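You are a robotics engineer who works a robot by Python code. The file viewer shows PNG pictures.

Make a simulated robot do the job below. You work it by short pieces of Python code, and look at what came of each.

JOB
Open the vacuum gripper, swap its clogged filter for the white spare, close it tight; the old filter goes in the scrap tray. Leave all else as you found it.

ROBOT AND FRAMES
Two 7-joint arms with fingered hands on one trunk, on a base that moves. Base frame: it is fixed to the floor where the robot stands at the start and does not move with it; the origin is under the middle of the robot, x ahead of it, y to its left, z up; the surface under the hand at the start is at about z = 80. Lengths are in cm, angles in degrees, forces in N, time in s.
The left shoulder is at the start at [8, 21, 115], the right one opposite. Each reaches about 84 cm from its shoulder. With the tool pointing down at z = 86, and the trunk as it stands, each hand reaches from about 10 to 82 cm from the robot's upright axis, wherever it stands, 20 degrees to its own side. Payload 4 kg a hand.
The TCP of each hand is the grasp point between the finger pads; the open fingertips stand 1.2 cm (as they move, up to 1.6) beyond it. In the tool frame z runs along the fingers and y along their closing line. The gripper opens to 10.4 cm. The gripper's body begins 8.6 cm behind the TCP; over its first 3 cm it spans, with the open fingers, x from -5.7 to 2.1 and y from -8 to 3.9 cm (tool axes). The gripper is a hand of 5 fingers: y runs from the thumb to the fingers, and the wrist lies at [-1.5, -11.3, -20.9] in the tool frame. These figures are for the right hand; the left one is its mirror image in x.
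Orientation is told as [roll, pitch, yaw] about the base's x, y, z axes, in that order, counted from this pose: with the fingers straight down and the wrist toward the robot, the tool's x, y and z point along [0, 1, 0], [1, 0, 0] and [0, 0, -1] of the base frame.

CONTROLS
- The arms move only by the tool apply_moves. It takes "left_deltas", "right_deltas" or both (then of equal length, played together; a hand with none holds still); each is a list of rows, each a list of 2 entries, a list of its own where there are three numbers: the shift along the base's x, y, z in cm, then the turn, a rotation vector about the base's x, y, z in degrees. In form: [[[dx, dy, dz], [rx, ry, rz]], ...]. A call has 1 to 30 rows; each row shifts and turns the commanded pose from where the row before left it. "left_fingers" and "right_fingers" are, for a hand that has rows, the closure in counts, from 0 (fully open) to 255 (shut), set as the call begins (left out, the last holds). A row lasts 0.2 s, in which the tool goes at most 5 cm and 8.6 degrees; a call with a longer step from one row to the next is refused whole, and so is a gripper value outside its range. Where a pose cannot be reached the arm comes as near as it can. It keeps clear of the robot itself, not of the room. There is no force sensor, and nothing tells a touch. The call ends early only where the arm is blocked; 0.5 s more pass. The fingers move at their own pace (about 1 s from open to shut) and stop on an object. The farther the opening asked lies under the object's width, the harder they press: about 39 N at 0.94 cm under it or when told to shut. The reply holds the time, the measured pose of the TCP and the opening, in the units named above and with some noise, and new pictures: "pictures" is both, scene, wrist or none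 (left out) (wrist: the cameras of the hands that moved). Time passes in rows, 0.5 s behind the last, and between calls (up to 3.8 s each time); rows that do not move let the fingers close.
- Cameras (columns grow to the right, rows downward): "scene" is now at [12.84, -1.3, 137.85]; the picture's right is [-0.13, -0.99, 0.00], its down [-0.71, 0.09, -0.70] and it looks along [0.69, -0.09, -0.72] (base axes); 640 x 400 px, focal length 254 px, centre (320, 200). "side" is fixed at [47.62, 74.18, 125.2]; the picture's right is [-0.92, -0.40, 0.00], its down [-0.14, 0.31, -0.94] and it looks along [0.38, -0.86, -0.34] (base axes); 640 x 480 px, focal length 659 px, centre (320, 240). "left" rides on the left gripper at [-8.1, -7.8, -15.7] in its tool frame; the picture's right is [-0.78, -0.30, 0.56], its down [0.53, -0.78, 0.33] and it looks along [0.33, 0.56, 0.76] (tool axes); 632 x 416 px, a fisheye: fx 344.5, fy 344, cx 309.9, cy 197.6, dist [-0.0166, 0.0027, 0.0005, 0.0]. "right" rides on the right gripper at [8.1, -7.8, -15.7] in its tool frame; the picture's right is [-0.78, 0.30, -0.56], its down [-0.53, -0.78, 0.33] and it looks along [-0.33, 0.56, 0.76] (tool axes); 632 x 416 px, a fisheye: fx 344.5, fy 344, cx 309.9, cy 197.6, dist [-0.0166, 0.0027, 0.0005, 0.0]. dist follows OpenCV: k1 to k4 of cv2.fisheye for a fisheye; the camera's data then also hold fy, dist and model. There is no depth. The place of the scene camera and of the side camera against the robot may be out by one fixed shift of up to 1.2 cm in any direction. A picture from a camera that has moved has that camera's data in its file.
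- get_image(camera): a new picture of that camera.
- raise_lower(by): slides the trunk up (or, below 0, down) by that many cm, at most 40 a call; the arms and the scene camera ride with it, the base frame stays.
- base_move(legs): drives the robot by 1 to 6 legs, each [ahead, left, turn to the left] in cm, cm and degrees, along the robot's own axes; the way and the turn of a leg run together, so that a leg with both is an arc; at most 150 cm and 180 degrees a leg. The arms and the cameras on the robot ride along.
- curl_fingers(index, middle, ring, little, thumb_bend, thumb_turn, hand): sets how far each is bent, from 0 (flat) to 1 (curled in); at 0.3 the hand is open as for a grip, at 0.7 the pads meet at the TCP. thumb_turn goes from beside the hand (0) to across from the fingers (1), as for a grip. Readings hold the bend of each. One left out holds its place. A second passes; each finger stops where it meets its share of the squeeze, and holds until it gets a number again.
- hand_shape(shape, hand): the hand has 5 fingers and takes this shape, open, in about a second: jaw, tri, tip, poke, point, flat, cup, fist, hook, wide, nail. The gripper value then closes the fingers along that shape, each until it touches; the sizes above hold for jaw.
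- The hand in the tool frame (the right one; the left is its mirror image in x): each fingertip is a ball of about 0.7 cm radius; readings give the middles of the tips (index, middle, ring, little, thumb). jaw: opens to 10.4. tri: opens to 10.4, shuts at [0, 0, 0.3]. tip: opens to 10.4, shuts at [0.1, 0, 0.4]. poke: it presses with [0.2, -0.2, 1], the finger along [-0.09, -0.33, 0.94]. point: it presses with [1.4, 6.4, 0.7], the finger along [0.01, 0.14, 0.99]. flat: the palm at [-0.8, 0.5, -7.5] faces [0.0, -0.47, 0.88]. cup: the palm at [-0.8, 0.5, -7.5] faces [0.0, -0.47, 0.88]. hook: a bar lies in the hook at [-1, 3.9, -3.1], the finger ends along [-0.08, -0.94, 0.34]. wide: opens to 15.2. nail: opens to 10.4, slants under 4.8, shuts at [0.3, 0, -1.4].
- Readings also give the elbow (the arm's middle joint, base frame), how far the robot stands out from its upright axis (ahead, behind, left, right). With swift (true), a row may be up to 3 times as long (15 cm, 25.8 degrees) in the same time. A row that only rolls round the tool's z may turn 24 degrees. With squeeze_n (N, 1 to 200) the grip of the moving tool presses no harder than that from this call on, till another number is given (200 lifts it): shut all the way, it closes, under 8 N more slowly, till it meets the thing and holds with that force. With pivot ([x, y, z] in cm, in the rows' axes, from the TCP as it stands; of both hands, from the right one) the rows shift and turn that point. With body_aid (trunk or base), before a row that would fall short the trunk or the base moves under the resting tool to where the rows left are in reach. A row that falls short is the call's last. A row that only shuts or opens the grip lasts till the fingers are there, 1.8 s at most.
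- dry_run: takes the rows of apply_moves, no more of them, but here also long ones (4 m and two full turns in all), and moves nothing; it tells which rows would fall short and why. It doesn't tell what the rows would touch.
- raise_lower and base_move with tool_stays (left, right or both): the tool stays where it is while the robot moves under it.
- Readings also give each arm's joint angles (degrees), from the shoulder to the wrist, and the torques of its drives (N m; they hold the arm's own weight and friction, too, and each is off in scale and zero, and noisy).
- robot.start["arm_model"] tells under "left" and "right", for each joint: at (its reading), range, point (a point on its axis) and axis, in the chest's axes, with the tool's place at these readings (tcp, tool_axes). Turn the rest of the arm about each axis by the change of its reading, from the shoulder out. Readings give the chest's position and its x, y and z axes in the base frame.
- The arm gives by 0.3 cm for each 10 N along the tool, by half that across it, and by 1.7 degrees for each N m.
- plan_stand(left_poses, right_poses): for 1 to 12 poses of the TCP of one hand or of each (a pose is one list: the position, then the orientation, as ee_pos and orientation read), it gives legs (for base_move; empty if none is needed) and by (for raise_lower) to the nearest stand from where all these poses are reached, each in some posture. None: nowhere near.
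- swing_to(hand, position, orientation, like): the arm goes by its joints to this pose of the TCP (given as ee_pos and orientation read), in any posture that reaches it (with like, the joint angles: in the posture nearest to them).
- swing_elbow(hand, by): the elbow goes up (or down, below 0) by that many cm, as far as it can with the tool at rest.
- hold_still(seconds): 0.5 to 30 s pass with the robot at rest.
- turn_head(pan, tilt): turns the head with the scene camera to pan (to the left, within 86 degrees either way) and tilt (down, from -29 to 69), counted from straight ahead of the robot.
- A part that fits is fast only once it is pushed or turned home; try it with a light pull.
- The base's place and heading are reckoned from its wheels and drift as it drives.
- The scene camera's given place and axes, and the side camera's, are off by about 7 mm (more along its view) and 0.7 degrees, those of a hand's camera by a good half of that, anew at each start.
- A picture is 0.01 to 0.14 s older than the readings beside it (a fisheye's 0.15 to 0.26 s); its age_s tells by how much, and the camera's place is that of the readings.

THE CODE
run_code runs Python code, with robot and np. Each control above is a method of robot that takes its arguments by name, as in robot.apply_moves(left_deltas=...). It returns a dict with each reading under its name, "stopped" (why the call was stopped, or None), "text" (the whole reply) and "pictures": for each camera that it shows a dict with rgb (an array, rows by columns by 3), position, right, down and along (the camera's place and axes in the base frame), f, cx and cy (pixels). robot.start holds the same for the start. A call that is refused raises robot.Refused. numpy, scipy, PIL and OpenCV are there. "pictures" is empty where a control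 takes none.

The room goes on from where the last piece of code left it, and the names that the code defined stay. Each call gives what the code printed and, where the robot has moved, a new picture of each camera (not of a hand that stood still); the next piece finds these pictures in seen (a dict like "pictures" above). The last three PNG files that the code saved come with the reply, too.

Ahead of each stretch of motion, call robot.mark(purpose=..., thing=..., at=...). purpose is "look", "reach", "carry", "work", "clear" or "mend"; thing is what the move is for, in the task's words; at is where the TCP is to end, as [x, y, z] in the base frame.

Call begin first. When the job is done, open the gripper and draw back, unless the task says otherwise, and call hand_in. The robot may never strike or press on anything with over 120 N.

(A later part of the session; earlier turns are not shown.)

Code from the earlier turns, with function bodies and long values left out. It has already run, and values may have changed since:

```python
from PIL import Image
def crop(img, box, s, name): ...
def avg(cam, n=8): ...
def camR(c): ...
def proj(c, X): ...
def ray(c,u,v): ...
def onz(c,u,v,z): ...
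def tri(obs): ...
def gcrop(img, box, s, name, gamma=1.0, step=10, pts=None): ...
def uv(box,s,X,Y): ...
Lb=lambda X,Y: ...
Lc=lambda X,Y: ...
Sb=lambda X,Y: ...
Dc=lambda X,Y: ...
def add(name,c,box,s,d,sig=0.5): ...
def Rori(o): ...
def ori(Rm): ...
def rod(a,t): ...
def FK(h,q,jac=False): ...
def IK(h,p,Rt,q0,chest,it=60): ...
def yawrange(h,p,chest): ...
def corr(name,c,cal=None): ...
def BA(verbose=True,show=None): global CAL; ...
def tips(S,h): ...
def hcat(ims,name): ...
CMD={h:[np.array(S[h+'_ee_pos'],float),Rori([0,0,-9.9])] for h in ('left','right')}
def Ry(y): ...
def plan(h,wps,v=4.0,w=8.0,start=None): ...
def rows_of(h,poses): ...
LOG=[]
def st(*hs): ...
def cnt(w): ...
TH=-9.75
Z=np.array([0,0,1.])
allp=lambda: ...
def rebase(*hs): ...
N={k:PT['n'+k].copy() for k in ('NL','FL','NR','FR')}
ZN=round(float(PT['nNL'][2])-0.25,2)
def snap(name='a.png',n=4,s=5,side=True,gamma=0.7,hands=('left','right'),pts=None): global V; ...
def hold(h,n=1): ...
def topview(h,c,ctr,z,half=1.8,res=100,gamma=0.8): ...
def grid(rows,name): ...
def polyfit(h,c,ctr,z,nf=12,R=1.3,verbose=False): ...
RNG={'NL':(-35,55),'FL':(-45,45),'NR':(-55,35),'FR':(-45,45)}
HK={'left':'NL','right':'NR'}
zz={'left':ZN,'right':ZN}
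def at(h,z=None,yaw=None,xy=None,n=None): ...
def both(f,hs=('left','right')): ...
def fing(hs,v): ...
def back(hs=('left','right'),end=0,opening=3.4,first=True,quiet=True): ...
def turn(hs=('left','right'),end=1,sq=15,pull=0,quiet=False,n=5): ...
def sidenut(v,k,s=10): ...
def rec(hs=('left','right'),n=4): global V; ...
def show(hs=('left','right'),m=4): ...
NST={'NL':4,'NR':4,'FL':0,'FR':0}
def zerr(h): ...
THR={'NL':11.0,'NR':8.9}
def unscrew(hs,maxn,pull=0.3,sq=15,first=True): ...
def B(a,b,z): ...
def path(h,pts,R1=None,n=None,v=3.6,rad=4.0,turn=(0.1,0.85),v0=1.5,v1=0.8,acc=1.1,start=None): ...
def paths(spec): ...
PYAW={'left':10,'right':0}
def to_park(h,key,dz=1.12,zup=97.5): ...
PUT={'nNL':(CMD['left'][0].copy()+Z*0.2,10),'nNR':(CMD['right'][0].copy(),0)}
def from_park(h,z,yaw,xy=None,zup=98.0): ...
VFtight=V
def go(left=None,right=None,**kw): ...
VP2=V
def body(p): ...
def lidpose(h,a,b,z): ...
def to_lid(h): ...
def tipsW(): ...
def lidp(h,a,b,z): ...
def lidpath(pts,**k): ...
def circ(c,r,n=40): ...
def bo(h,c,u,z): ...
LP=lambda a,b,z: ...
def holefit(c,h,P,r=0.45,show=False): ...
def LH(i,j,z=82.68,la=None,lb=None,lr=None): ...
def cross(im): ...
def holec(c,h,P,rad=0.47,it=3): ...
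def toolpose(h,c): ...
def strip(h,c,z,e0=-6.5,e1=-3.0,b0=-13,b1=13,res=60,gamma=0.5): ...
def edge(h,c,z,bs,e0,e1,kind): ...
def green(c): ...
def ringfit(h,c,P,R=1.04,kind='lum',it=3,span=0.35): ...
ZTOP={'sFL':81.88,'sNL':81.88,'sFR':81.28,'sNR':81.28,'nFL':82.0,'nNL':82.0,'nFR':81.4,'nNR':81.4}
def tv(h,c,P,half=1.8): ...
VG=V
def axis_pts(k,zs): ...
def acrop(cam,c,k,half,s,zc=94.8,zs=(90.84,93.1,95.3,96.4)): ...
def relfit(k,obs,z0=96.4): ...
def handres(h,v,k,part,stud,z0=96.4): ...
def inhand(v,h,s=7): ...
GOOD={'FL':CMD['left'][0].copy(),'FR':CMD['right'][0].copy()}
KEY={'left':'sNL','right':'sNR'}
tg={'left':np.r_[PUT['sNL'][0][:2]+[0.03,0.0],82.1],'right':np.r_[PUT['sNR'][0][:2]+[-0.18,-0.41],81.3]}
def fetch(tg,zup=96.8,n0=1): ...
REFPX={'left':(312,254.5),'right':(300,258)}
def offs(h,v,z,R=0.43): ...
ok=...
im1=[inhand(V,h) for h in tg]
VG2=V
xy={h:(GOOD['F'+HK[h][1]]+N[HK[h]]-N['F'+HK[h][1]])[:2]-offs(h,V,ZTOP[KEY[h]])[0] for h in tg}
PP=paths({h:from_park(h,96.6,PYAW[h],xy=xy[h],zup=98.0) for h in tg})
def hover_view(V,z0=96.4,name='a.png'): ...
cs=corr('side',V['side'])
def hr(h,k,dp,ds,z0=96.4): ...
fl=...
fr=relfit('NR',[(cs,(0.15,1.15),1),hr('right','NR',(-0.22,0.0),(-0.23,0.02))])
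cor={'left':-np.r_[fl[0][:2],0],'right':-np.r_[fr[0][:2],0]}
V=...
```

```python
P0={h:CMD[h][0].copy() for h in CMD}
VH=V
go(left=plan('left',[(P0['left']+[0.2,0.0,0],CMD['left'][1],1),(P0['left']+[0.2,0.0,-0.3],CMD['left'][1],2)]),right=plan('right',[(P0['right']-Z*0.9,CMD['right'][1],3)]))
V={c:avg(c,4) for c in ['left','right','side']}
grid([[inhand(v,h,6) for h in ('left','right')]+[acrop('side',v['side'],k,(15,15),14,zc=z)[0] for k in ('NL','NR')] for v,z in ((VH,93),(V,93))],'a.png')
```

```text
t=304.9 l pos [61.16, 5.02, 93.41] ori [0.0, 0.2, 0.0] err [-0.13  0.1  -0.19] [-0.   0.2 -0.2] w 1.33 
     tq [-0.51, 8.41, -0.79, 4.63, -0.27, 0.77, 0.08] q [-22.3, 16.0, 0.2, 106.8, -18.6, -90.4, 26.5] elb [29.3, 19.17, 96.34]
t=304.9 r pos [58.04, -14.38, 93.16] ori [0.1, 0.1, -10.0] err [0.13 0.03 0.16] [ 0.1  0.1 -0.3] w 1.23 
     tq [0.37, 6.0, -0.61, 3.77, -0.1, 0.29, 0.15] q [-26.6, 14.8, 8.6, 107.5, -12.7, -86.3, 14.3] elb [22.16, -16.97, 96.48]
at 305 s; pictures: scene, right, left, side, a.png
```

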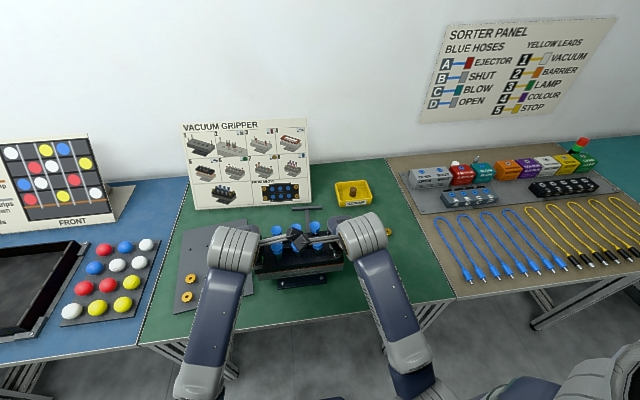

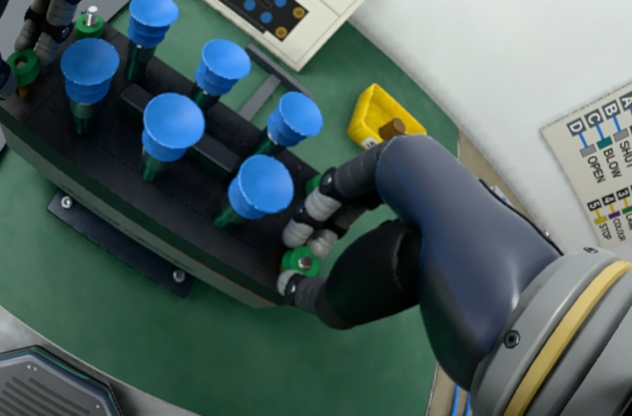

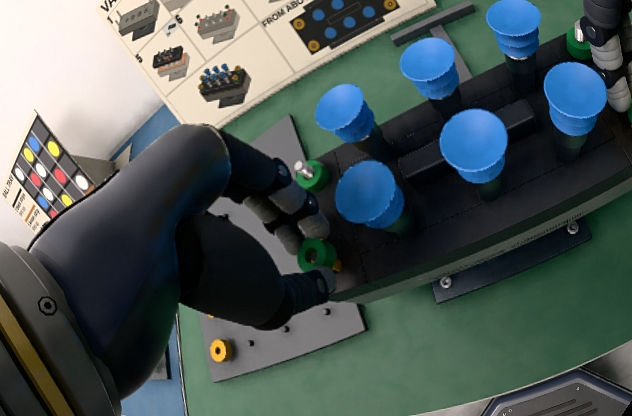

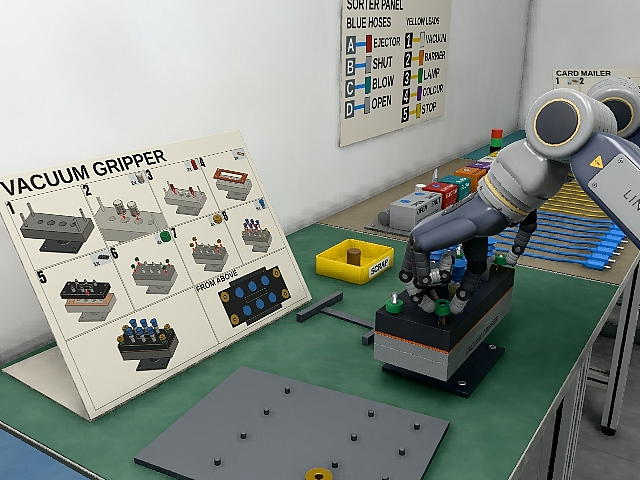

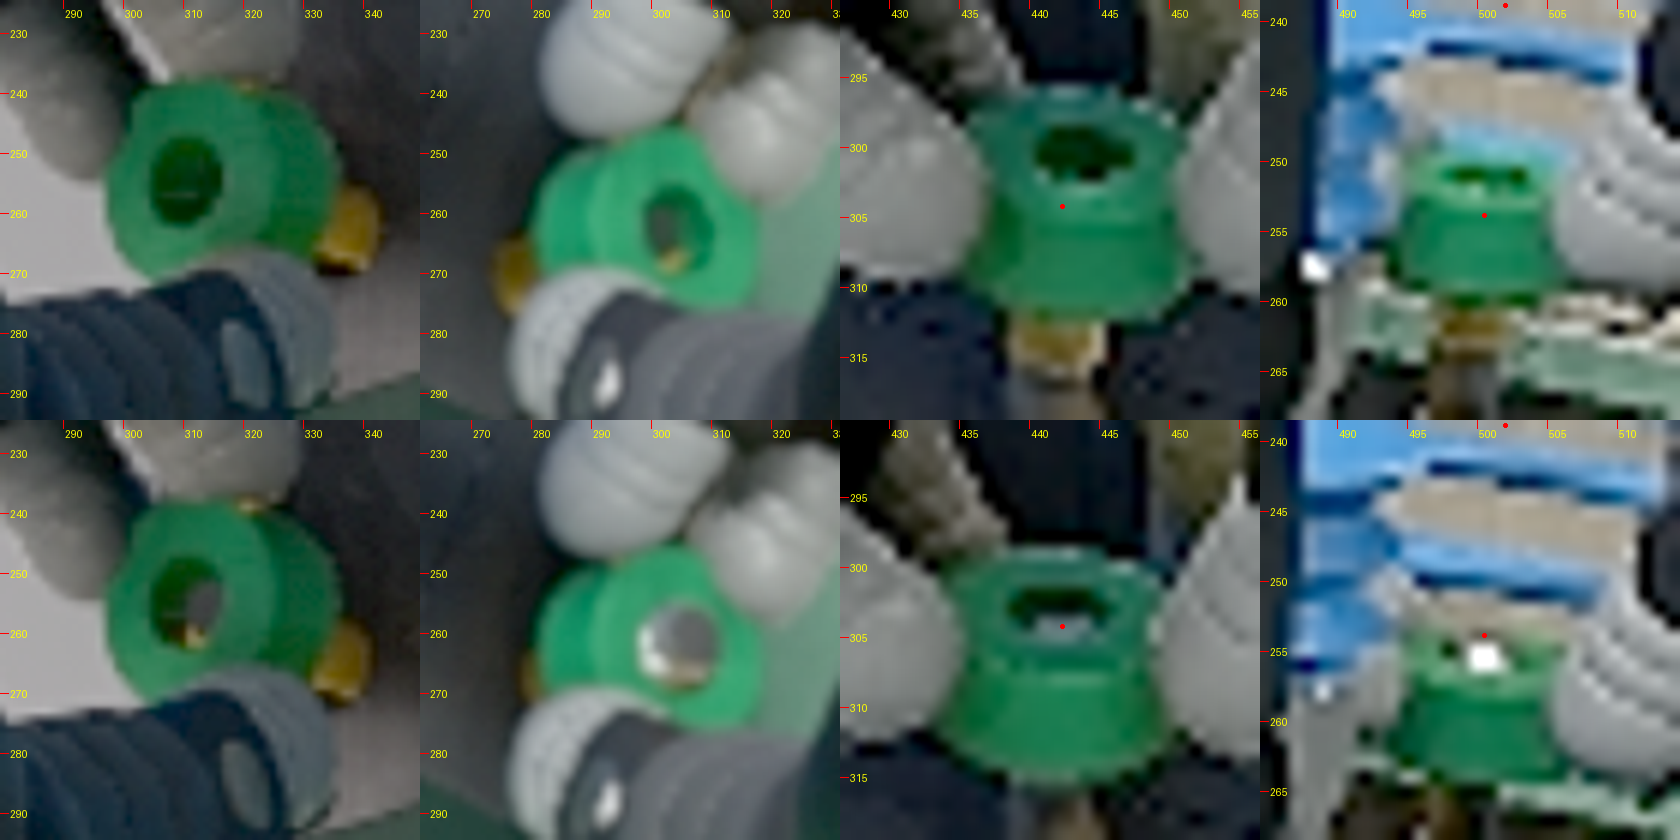

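```python
GOOD['NL']=CMD['left'][0].copy(); GOOD['NR']=CMD['right'][0]+[-0.07,0,0]
P0={h:CMD[h][0].copy() for h in CMD}
go(left=plan('left',[(np.r_[P0['left'][:2],92.55],CMD['left'][1],3),(np.r_[P0['left'][:2],92.2],CMD['left'][1],2)]),right=plan('right',[(np.r_[GOOD['NR'][:2],92.25],CMD['right'][1],5)]))
V={c:avg(c,3) for c in ['left','right','side']}
grid([[inhand(v,h,6) for h in ('left','right')]+[acrop('side',v['side'],k,(15,15),14,zc=z,zs=(90.84,91.95,93.1))[0] for k in ('NL','NR')] for v,z in ((V,92),)],'a.png')
NPX={'left':(307,254),'right':(305,258)}
cmdG={'VG':{'left':np.r_[PUT['sFL'][0][:2]+[-0.03,0.0],82.1],'right':np.r_[PUT['sFR'][0][:2]+[-0.08,0.15],81.3]},'VG2':tg}
NT={}
for k,h in (('nFL','left'),('nFR','right'),('nNR','right')):
    for nm,v in (('VG',VG),('VG2',VG2)):
        c=corr(h,v[h]); P,r=ringfit(h,v[h],np.r_[PUT[k][0][:2],ZTOP[k]],R=1.33,span=0.45,it=4); P,r2=ringfit(h,v[h],P,R=0.4,span=0.2)
        t=P-(onz(c,*NPX[h],ZTOP[k])-cmdG[nm][h]); NT.setdefault(k,[]).append(t[:2]); print(k,nm,(P[:2]-PUT[k][0][:2]).round(2),r,r2,'tcp-PUT',(t[:2]-PUT[k][0][:2]).round(2))
ims=[gcrop(v[h]['rgb'],(265,215,350,300),5,None,gamma=0.6,pts=[NPX[h]]) for v in (VP2,VFtight) for h in ('left','right')]
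hcat(ims,'b.png')
```

```text
t=306.3 l pos [61.33, 5.01, 92.09] ori [-0.1, 0.2, 0.0] err [ 0.04  0.09 -0.11] [-0.1  0.2 -0.2] w 1.33 
     tq [-0.48, 7.18, -0.68, 4.1, -0.47, 0.98, 0.15] q [-22.3, 14.4, 0.2, 105.6, -18.6, -87.8, 27.3] elb [28.76, 19.78, 96.4]
t=306.3 r pos [58.01, -14.45, 92.21] ori [0.1, 0.2, -10.0] err [ 0.17 -0.04 -0.04] [ 0.1  0.2 -0.3] w 1.23 
     tq [0.41, 6.46, -0.73, 4.59, -0.27, 0.47, 0.14] q [-26.6, 13.8, 8.6, 106.7, -12.5, -84.7, 14.7] elb [21.54, -16.72, 96.41]
nFL VG [ 0.04 -0.18] 1.3 0.45 tcp-PUT [-0.13 -0.47]
nFL VG2 [ 0.05 -0.2 ] 1.29 0.45 tcp-PUT [-0.07 -0.55]
nFR VG [-0.07  0.13] 1.36 0.43 tcp-PUT [0.05 0.19]
nFR VG2 [-0.05  0.12] 1.33 0.41 tcp-PUT [-0.01  0.1 ]
nNR VG [-0.29 -0.44] 1.37 0.42 tcp-PUT [-0.17 -0.38]
nNR VG2 [-0.26 -0.35] 1.34 0.42 tcp-PUT [-0.22 -0.37]
at 306 s; pictures: scene, right, left, side, a.png, b.png
```

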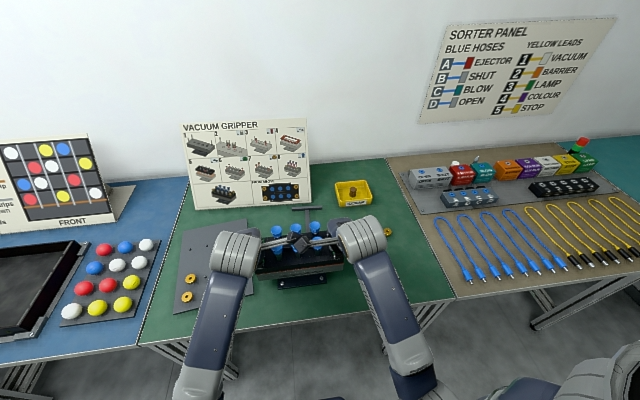

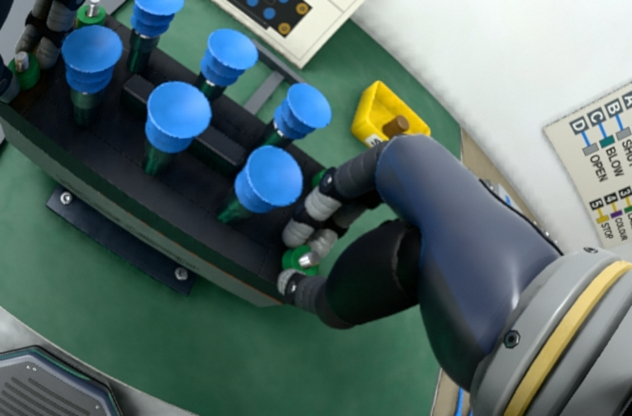

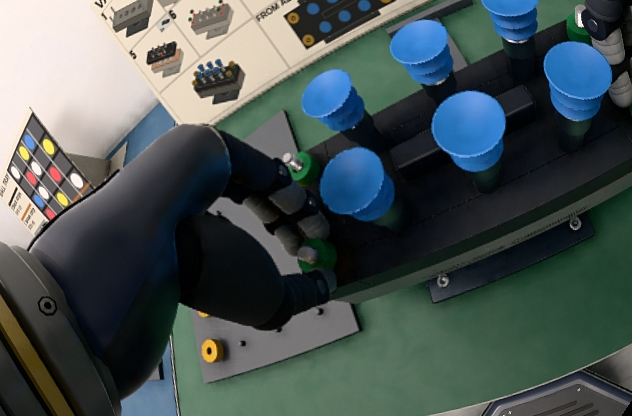

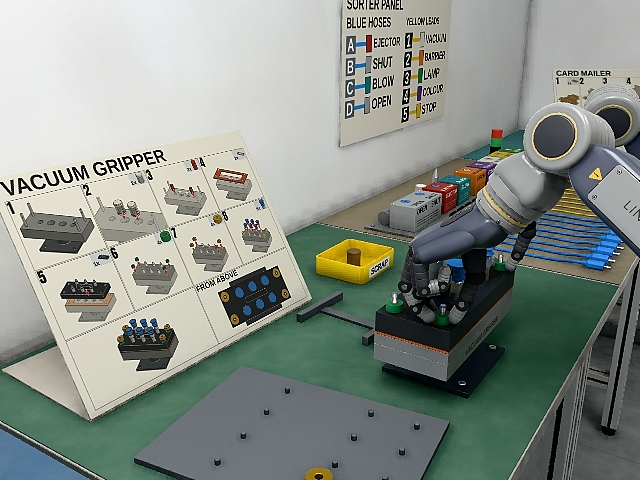

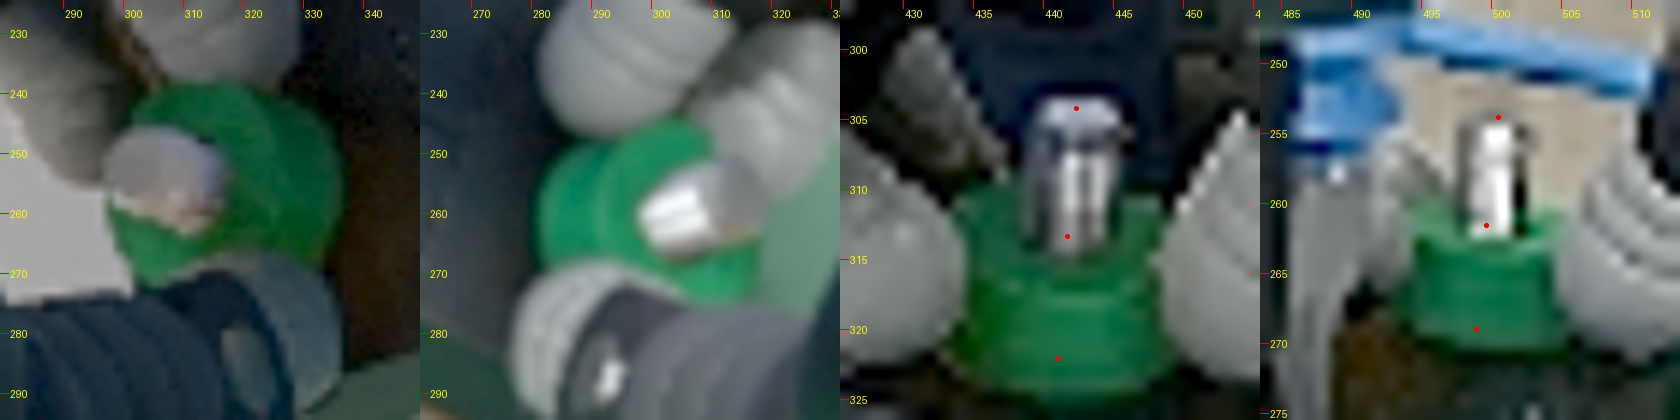

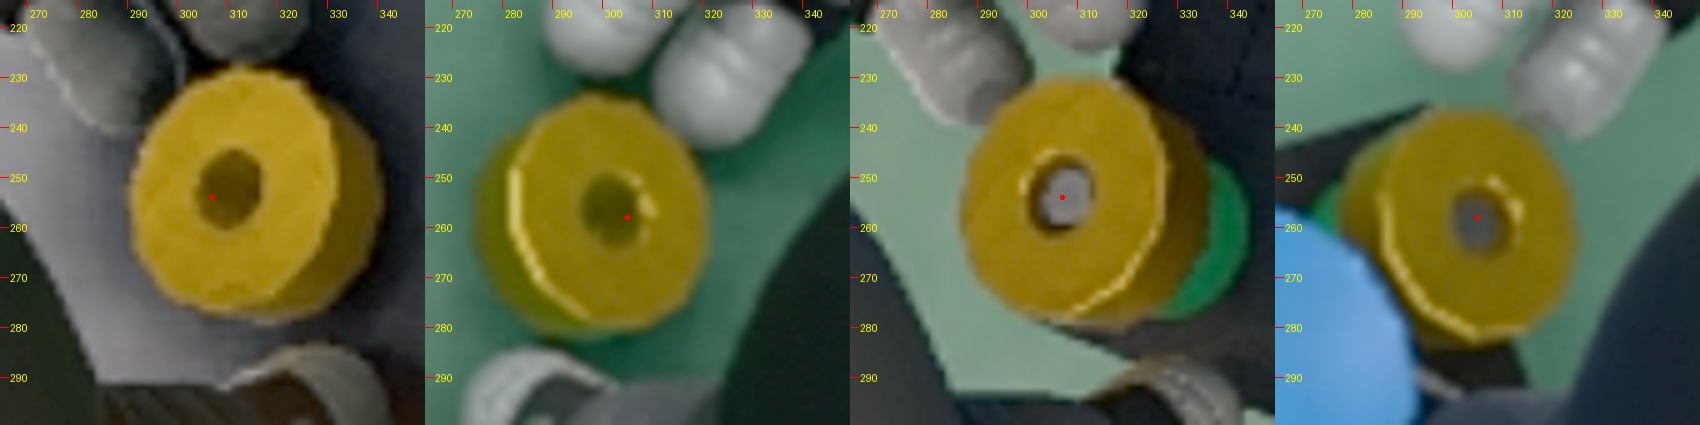

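```python
KEY={'left':'nFL','right':'nFR'}
tg={'left':np.r_[PUT['nFL'][0][:2]+[0.02,-0.18],82.05],'right':np.r_[PUT['nFR'][0][:2]+[-0.05,0.08],81.28]}
PP=fetch(tg)
robot.mark(purpose='reach',thing='far nuts',at=[float(x) for x in tg['left']])
go(**PP,lf=cnt(3.5),rf=cnt(3.5),squeeze_n=30)
V={c:avg(c,3) for c in ['left','right','side']}
REFPX={'left':(309.8,254.3),'right':(303,258.5)}
ok=True
for h in tg:
    d,r,u=offs(h,V,ZTOP[KEY[h]],R=0.42); print(h,d.round(2),r,u); ok&=np.linalg.norm(d)<0.3 and abs(r-0.43)<0.06
im1=[inhand(V,h) for h in tg]
if ok:
    go(left=hold('left',1),right=hold('right',1),lf=255,rf=255,squeeze_n=15)
    V={c:avg(c,3) for c in ['left','right','side']}
    for h in tg: print(h,offs(h,V,ZTOP[KEY[h]]))
grid([im1,[inhand(V,h) for h in tg]],'a.png')
gcrop(V['side']['rgb'],(360,200,540,350),6,'s.png',gamma=0.6)
```

```text
t=310.5 l pos [67.89, 25.53, 82.06] ori [-0.1, 0.2, -0.1] err [0.07 0.11 0.01] [-0.1  0.2 -0.3] w 3.47 
     tq [-0.25, 7.3, -0.71, 5.63, 0.24, 0.95, 0.09] q [3.8, 10.8, 16.1, 89.2, 3.8, -63.4, -11.2] elb [27.58, 21.56, 95.9]
t=310.5 r pos [67.07, -29.94, 81.26] ori [0.0, 0.3, -10.0] err [ 0.04 -0.04 -0.02] [ 0.1  0.3 -0.2] w 3.45 
     tq [0.6, 10.39, -0.75, 5.44, 0.04, 0.8, 0.11] q [-5.9, 24.8, 17.0, 70.8, 0.1, -58.3, -12.0] elb [27.5, -19.07, 97.7]
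left [-0.09 -0.16] 0.43 [312.6 254.3]
right [0.05 0.18] 0.4 [300.6 256.7]
t=311.6 l pos [67.89, 25.55, 82.1] ori [-0.1, 0.2, 0.0] err [0.07 0.13 0.05] [-0.1  0.2 -0.2] w 1.82 
     tq [-0.6, 7.18, -0.86, 5.31, 0.27, 0.92, 0.12] q [3.8, 10.8, 16.1, 89.3, 3.8, -63.4, -11.2] elb [27.58, 21.56, 95.9]
t=311.6 r pos [67.09, -29.94, 81.29] ori [0.0, 0.2, -10.0] err [ 0.06 -0.04  0.01] [ 0.   0.2 -0.2] w 1.77 
     tq [0.57, 9.8, -1.03, 5.61, 0.06, 0.85, 0.17] q [-5.9, 24.8, 17.0, 70.8, 0.1, -58.4, -12.0] elb [27.5, -19.07, 97.7]
left (array([-0.14501722, -0.14824951]), np.float64(0.44), array([312.7, 255.3]))
right (array([-0.13996735,  0.03930809]), np.float64(0.43), array([302. , 260.6]))
at 312 s; pictures: scene, right, left, side, a.png, s.png
```

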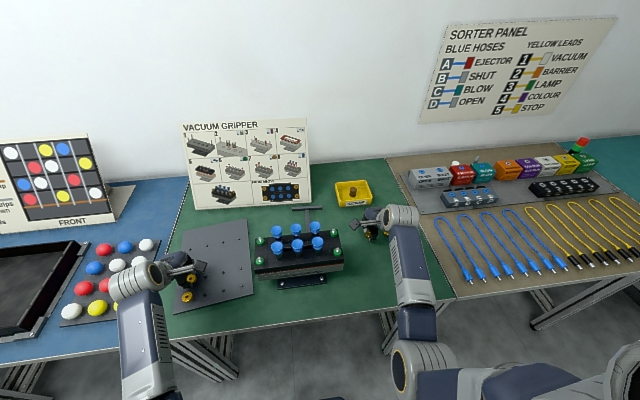

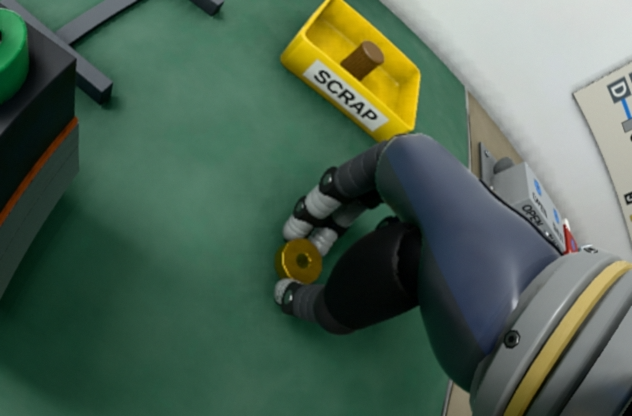

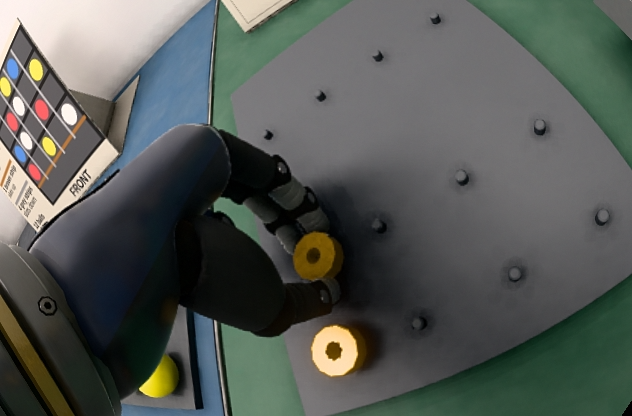

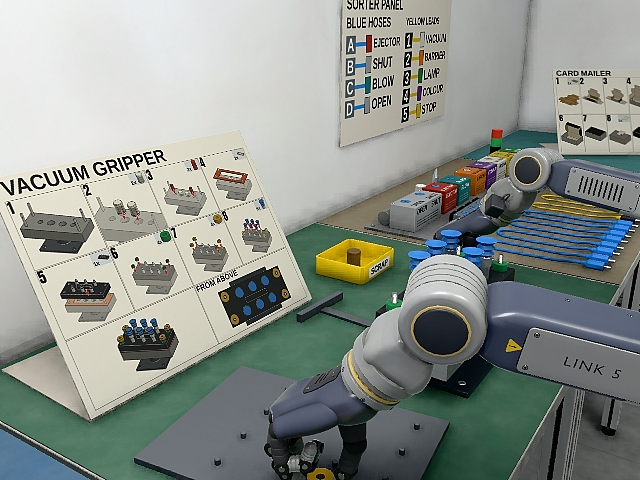

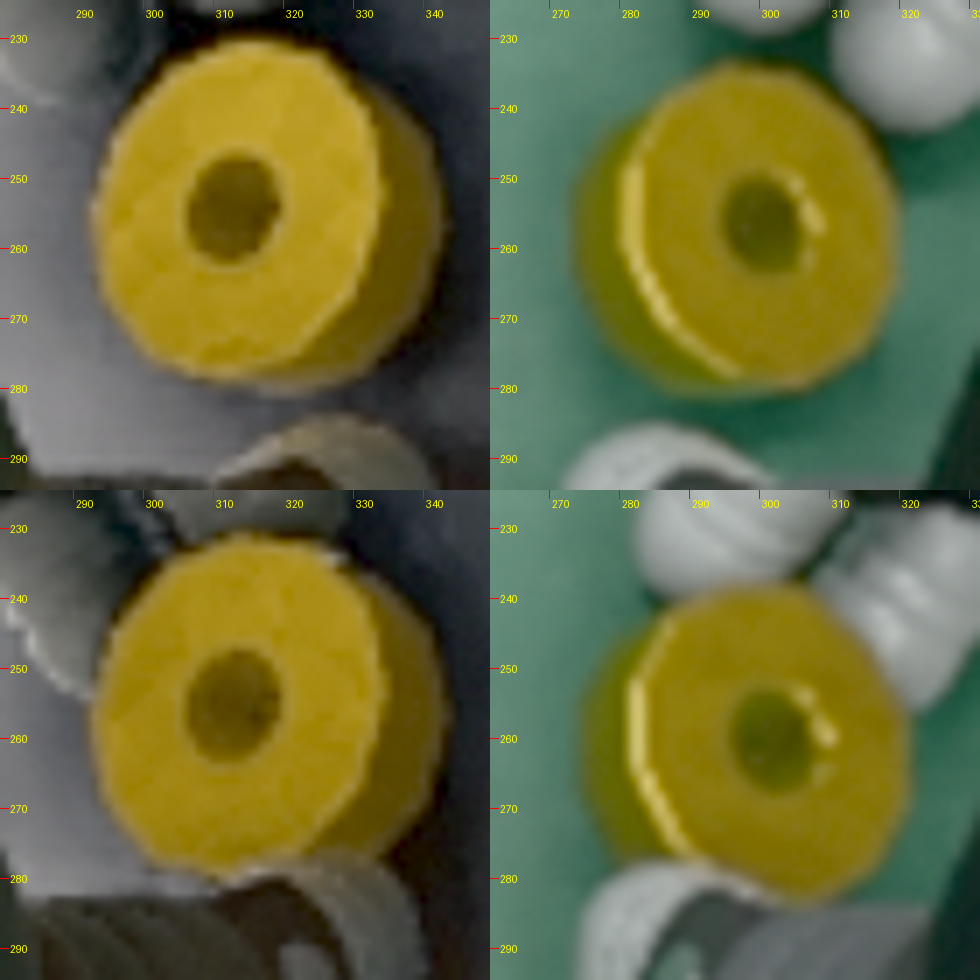

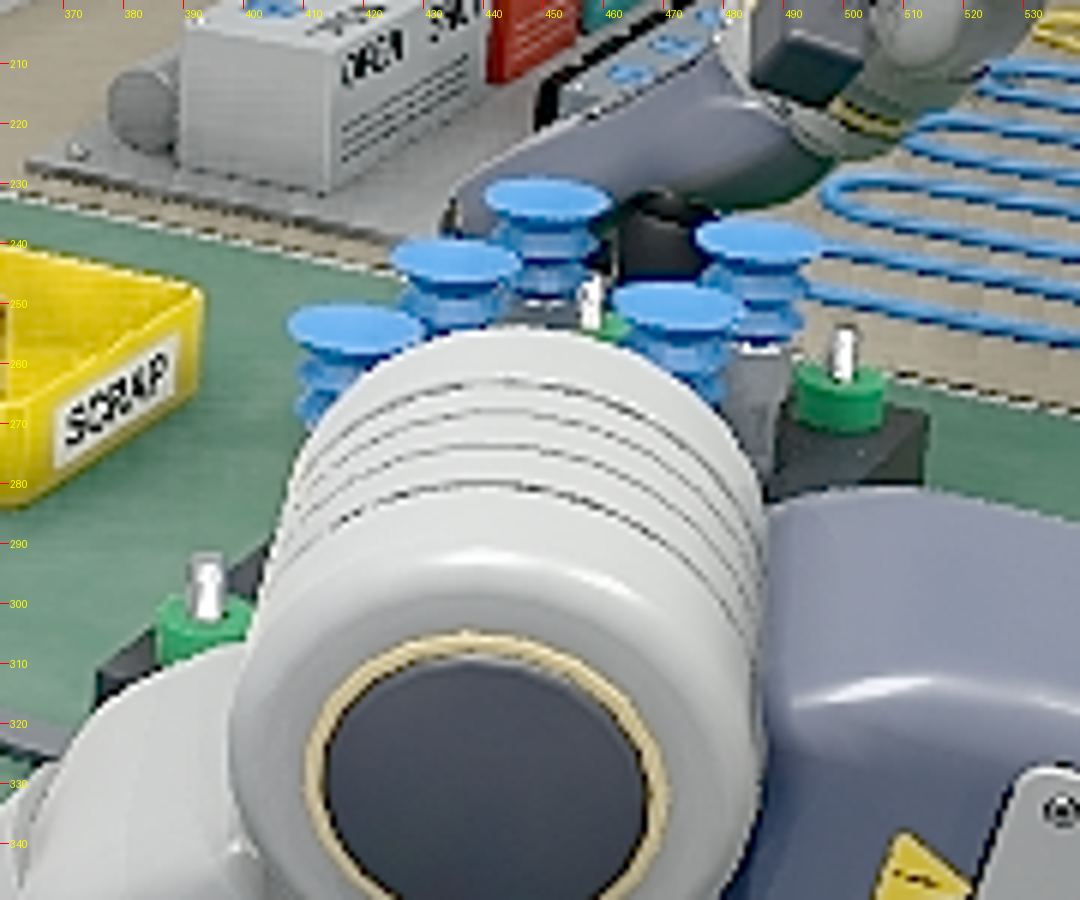

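```python
VG3=V
HK.update(left='FL',right='FR')
xy={'left':N['FL'][:2]+[-0.12,0.06],'right':N['FR'][:2]+[-0.08,0.02]}
def carry(xy,z=96.6,zup=98.2):
    spec={}
    for h in xy:
        p=CMD[h][0]; q=xy[h]
        spec[h]=(([np.r_[p[:2],zup-4],np.r_[q,zup],np.r_[q,z]],Ry(TH+RNG[HK[h]][1])),dict(rad=[7.0,2.2],turn=(0.2,0.85),v1=0.5))
    return paths(spec)
PP=carry(xy)
r=go(**PP,dry=True); print(len(PP['left']))
if 'every row is in reach' in r['text']:
    robot.mark(purpose='carry',thing='far nuts',at=[float(x) for x in np.r_[xy['left'],93.7]])
    go(**PP)
    V={c:avg(c,6) for c in ['left','right','side']}; A27_=V
    hover_view(V,96.5)
```

```text
every row is in reach
left fingertips at the last pose, as now bent (base frame): [[69.1, 4.3, 96.1], [67.9, 5.6, 96.1], [65.3, 5.6, 102.1], [64.5, 6.6, 102.8], [65.7, 3.0, 96.2]]
right fingertips at the last pose, as now bent (base frame): [[64.7, -14.1, 96.2], [65.8, -15.6, 96.2], [64.9, -18.2, 102.3], [65.5, -19.1, 102.9], [62.5, -16.8, 96.3]]
13
t=314.7 l pos [67.24, 4.08, 96.47] ori [0.2, -0.2, 35.2] err [-0.07  0.07 -0.13] [ 0.3 -0.  -0. ] w 1.66 
     tq [-1.17, 10.9, -1.38, 3.68, -0.57, 0.67, 0.17] q [-29.2, 35.8, 4.6, 85.2, -38.5, -102.9, 55.3] elb [36.11, 12.57, 100.57]
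t=314.7 r pos [64.06, -15.72, 96.63] ori [0.1, -0.1, 35.1] err [0.12 0.   0.03] [ 0.1 -0.  -0.1] w 1.6 
     tq [0.56, 10.82, -0.25, 4.51, 0.46, 0.63, 0.15] q [-10.6, 33.6, 10.6, 89.5, 19.4, -94.7, -38.4] elb [31.73, -18.21, 99.89]
at 315 s; pictures: scene, right, left, side, a.png
```

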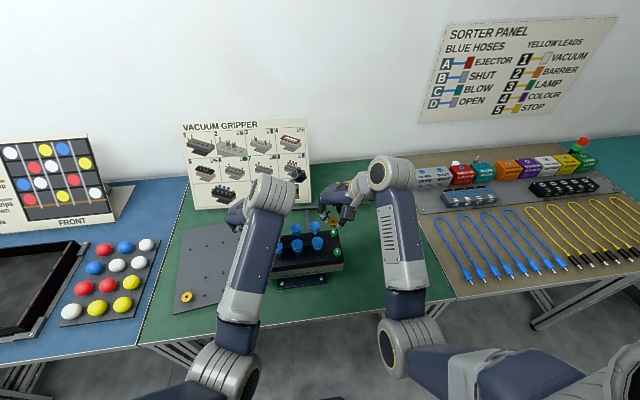

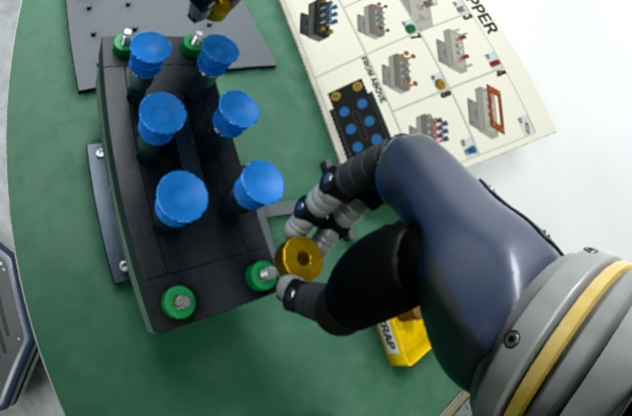

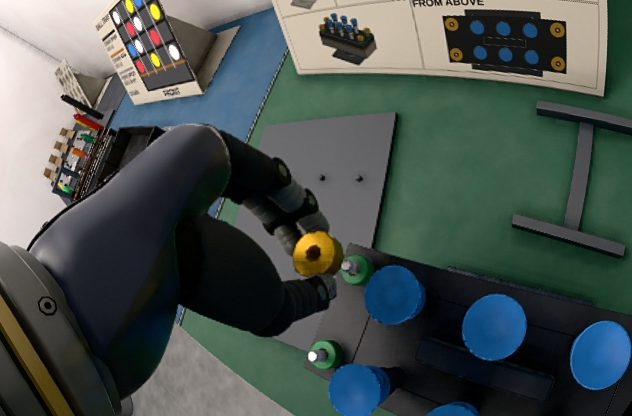

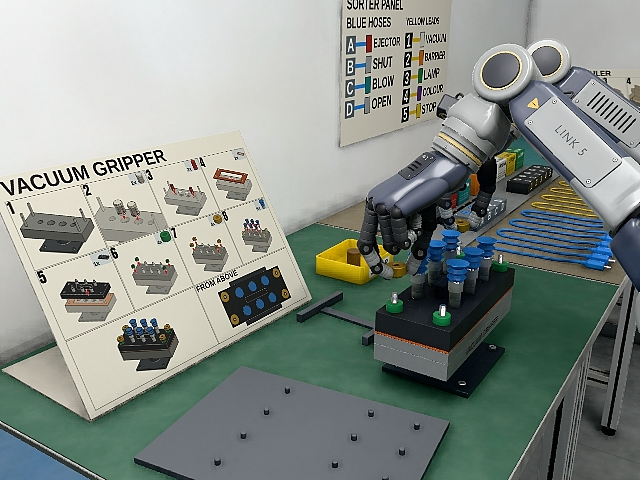

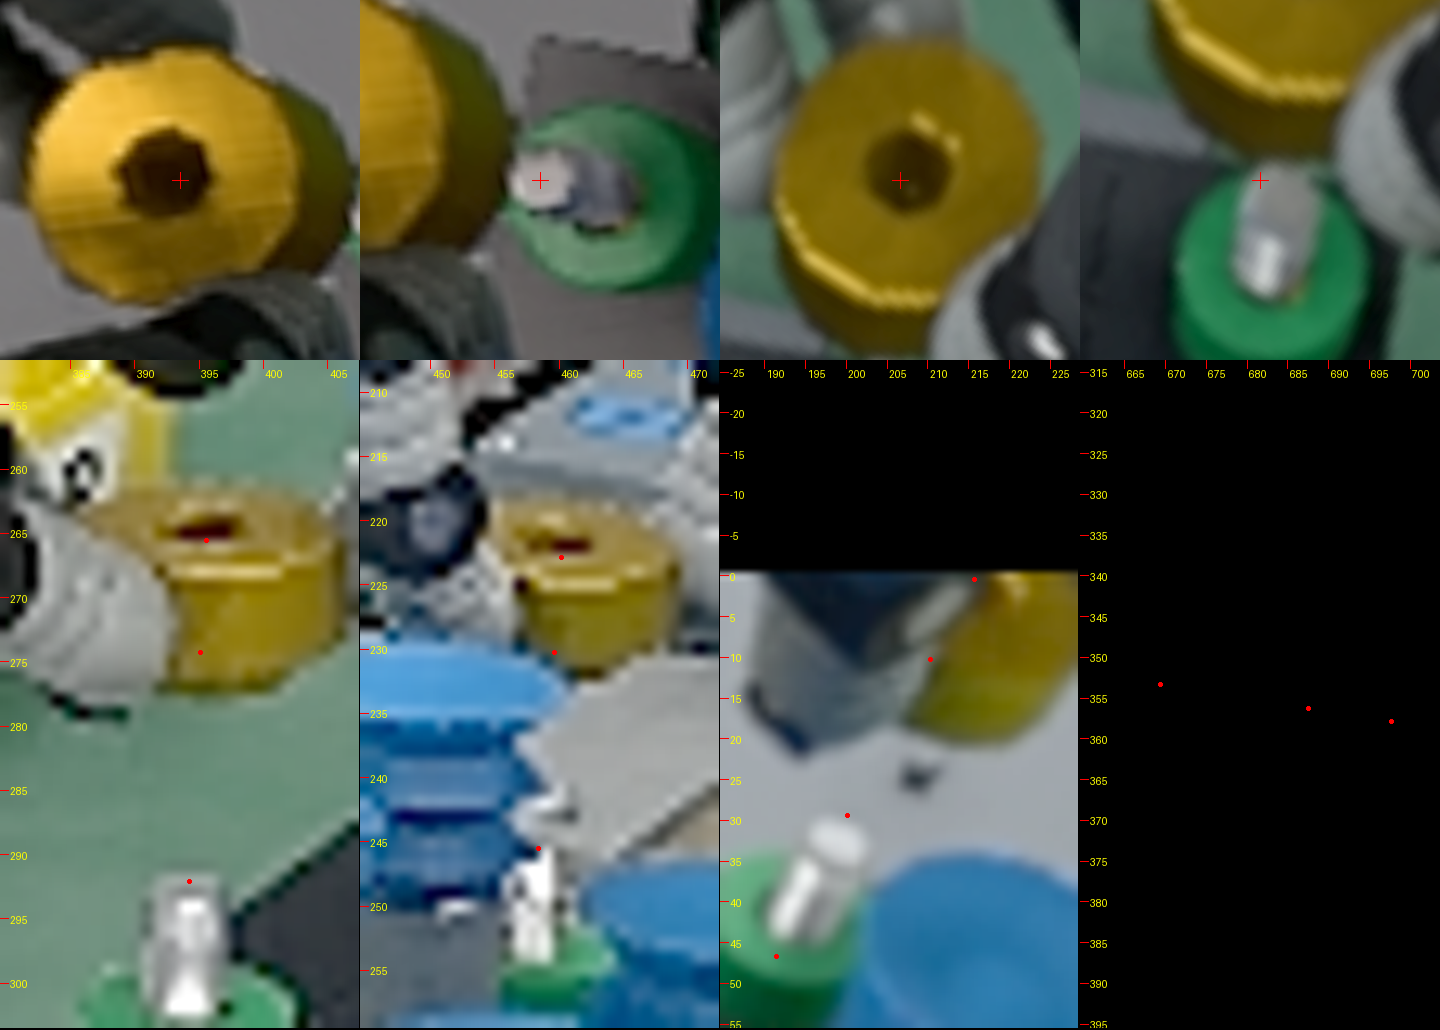

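```python
cs=corr('side',V['side'])
fl=relfit('FL',[(cs,(-0.08,-1.3),1),hr('left','FL',(0.06,0.16),(0.01,-0.03),96.5)],96.5)
fr=relfit('FR',[(cs,(0.15,-1.25),1),hr('right','FR',(0.08,-0.08),(-0.10,-0.23),96.5)],96.5)
print(fl,fr)
for h in ('left','right'): print(h,polyfit(h,V[h],N[HK[h]],96.6), offs(h,V,96.6))
print(THR,NST,ZN)
for r in LOG:
    if 150<r['t']<185 and 'left_ee_pos' in r: print(r['t'],r['left_ee_pos'][2],r['left_orientation'][2],r['left_grip_width'],r['left_joint torques'][1],r['left_joint torques'][3],'|',r['right_ee_pos'][2],r['right_orientation'][2],r['right_grip_width'],r['right_joint torques'][1],r['right_joint torques'][3])
```

```text
(array([0.02, 0.05, 0.19]), array([-0.2, -0.1,  0. ,  0.1])) (array([-0.01,  0.15,  0.25]), array([-0.2, -0.1, -0.1,  0. ]))
left (array([67.437,  4.032]), np.float64(1.338), np.float64(8.9), np.float64(38.9)) (array([ 0.1012726 , -0.17534451]), np.float64(0.45), array([312.8, 252.8]))
right (array([ 63.998, -15.808]), np.float64(1.367), np.float64(15.1), np.float64(35.2)) (array([0.01801202, 0.03162638]), np.float64(0.43), array([303. , 257.9]))
{'NL': 11.0, 'NR': 8.9} {'NL': 16, 'NR': 16, 'FL': 15, 'FR': 16} 93.02
152.4 93.39 35.3 1.77 12.71 4.46 | 93.44 35.3 1.83 12.05 4.99
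155.0 93.47 -55.0 3.41 11.15 4.05 | 93.48 -54.9 3.43 11.15 4.25
157.5 93.58 35.5 1.79 12.48 4.6 | 93.48 35.3 1.84 12.11 4.96
160.2 93.49 -55.0 3.51 11.26 4.04 | 93.53 -54.8 3.52 10.67 4.45
162.9 93.58 35.2 1.76 12.27 4.44 | 93.5 35.4 2.0 11.78 5.48
165.6 93.67 -54.7 3.28 10.57 4.52 | 93.61 -55.2 3.5 10.84 4.16
168.5 93.64 35.3 1.76 12.63 4.64 | 93.54 35.1 1.8 12.03 4.98
171.1 93.65 -54.8 3.29 11.11 4.42 | 93.6 -54.9 3.41 10.33 4.46
173.8 93.64 35.3 1.82 13.02 4.87 | 93.64 35.6 1.69 11.58 4.76
176.3 93.53 -54.9 3.32 10.2 4.72 | 93.58 -55.0 3.26 10.66 4.57
178.4 93.87 35.5 1.88 12.74 4.52 | 93.69 35.5 1.74 14.48 6.47
181.1 93.88 35.3 1.86 12.45 4.61 | 93.48 -47.3 3.28 10.76 4.62
183.7 93.91 35.3 1.86 12.37 4.51 | 93.9 42.9 1.58 10.61 4.72
at 315 s; pictures: none, as the robot has not moved
```

```python
cor={'left':np.array([-0.02,-0.05,0]),'right':np.array([0.01,-0.14,0])}
P0={h:CMD[h][0]+cor[h] for h in cor}
VH=V
go(**both(lambda h:plan(h,[(P0[h]-Z*0.9,CMD[h][1],1),(P0[h]-Z*2.0,CMD[h][1],2),(P0[h]-Z*2.8,CMD[h][1],4)])))
V={c:avg(c,4) for c in ['left','right','side']}
def chk(vs,name='a.png'):
    grid([[inhand(v,h,6) for h in ('left','right')]+[acrop('side',v['side'],HK[h],(15,15),14,zc=z,zs=(91.95,93.1,93.66))[0] for h in ('left','right')] for v,z in vs],name)
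chk(((VH,95.8),(V,93)))
```

```text
t=316.6 l pos [67.18, 4.11, 93.74] ori [0.2, -0.2, 35.2] err [-0.11  0.15 -0.06] [ 0.3 -0.  -0. ] w 1.66 
     tq [-0.66, 10.63, -1.36, 4.13, -0.68, 0.58, 0.16] q [-29.4, 33.0, 4.8, 83.3, -37.8, -99.2, 58.2] elb [35.22, 12.91, 99.74]
t=316.6 r pos [63.94, -15.9, 93.86] ori [0.1, -0.1, 35.1] err [-0.01 -0.04  0.06] [ 0.1 -0.  -0.1] w 1.65 
     tq [0.56, 9.62, -0.37, 4.58, 0.38, 0.4, 0.14] q [-10.5, 30.5, 10.8, 88.0, 19.9, -90.3, -40.1] elb [30.37, -18.39, 99.05]
at 317 s; pictures: scene, right, left, side, a.png
```

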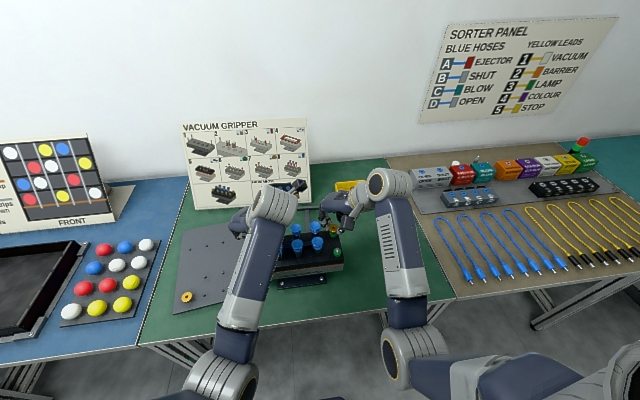

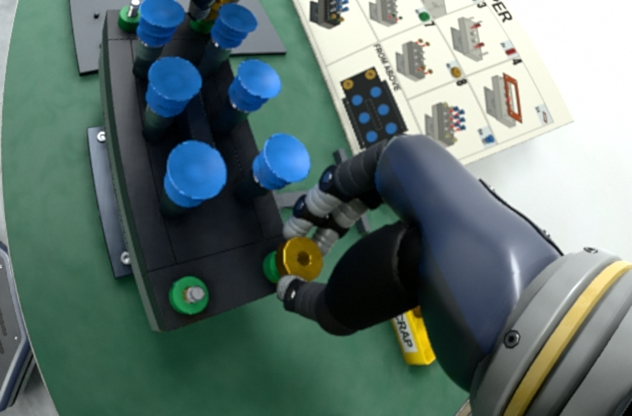

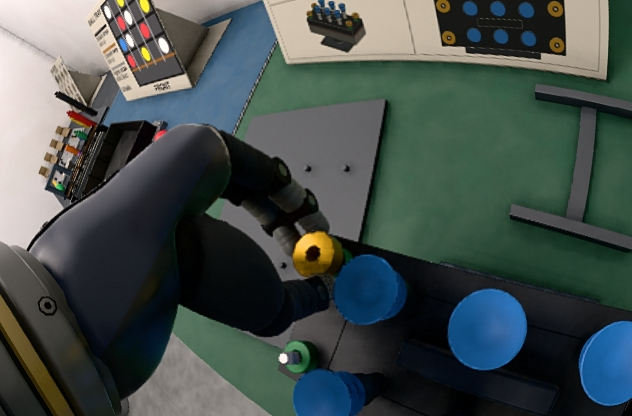

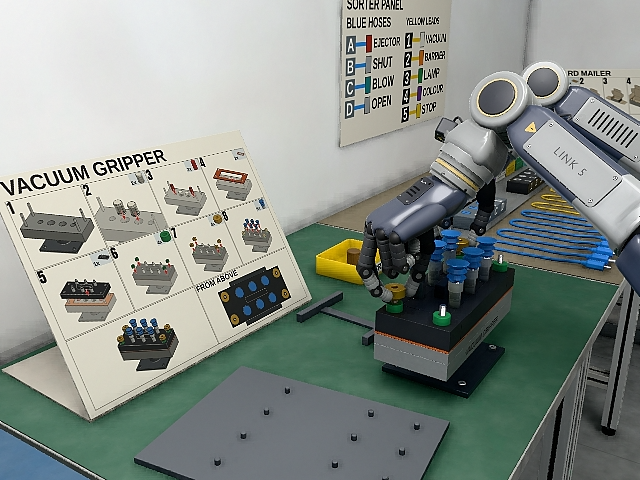

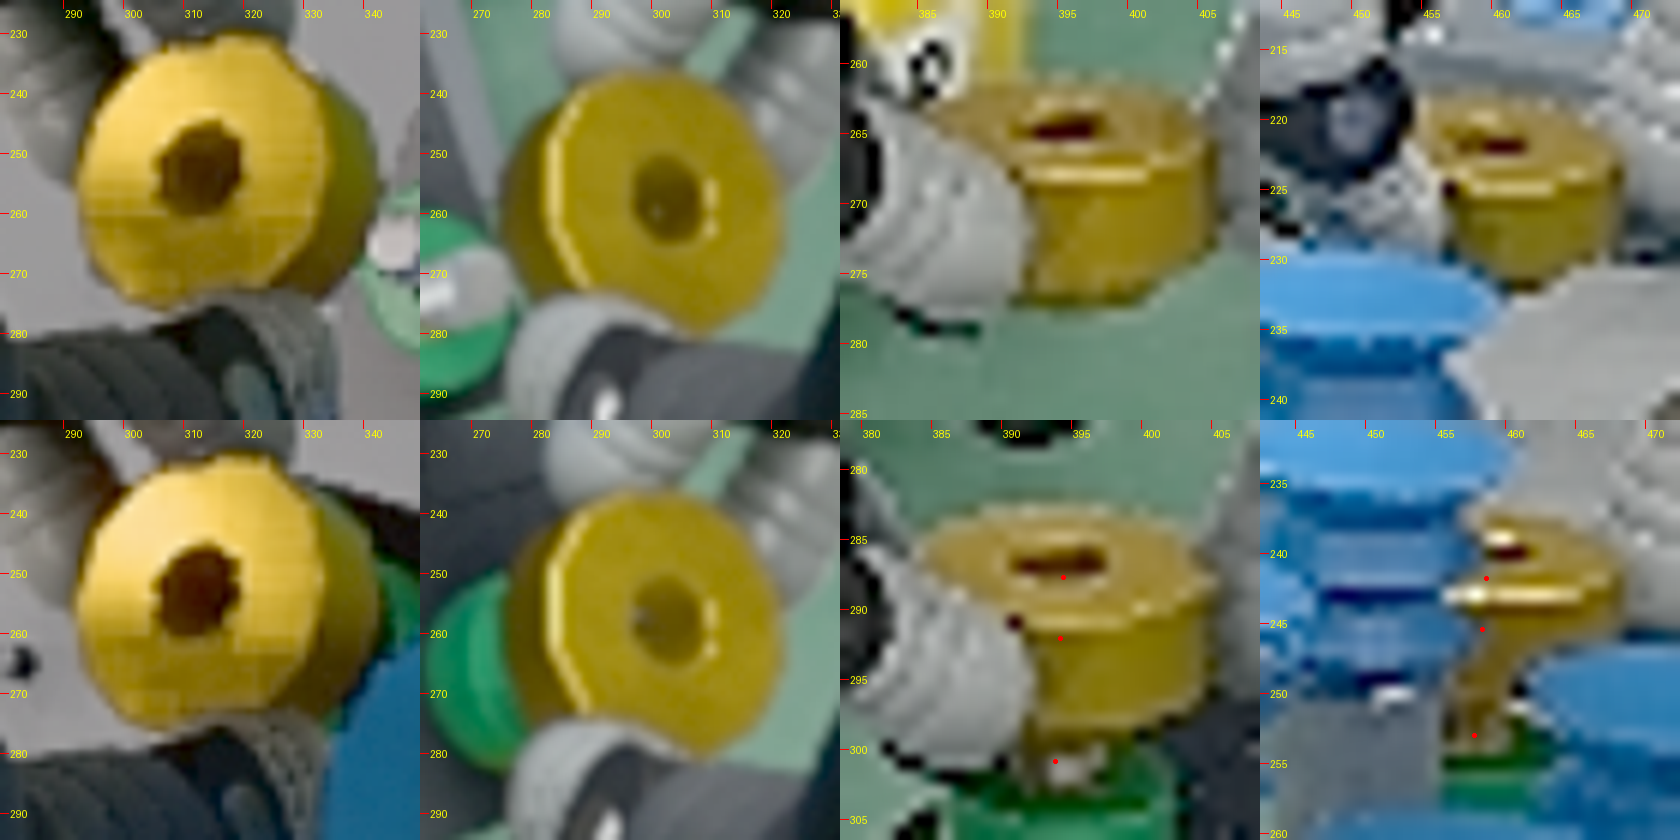

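```python
XY={'left':N['FL'][:2]+[-0.08,0.03],'right':N['FR'][:2]+[-0.08,-0.03]}
zz.update(left=93.5,right=93.4)
robot.mark(purpose='work',thing='far nuts',at=[float(x) for x in np.r_[XY['left'],ZN]])
go(**both(lambda h:plan(h,[(np.r_[CMD[h][0][:2],zz[h]],CMD[h][1],2)])))
V1={c:avg(c,3) for c in ['left','right','side']}
chk(((V,93),(V1,93)))
V=V1
```

```text
t=317.1 l pos [67.26, 4.07, 93.57] ori [-0.1, -0.3, 35.2] err [-0.03  0.11  0.07] [ 0.1 -0.3 -0.1] w 1.65 
     tq [-0.91, 9.44, -1.21, 3.66, -0.39, -0.08, 0.05] q [-29.5, 32.6, 4.8, 83.5, -37.9, -98.8, 58.4] elb [34.96, 13.32, 99.73]
t=317.1 r pos [64.07, -15.7, 93.49] ori [0.1, -0.2, 35.1] err [0.12 0.16 0.09] [ 0.2 -0.1 -0.1] w 1.64 
     tq [0.82, 9.66, -0.33, 3.74, 0.18, 0.4, 0.07] q [-10.5, 30.3, 10.8, 87.5, 20.0, -89.7, -40.3] elb [30.13, -18.38, 99.07]
at 317 s; pictures: scene, side, a.png
```

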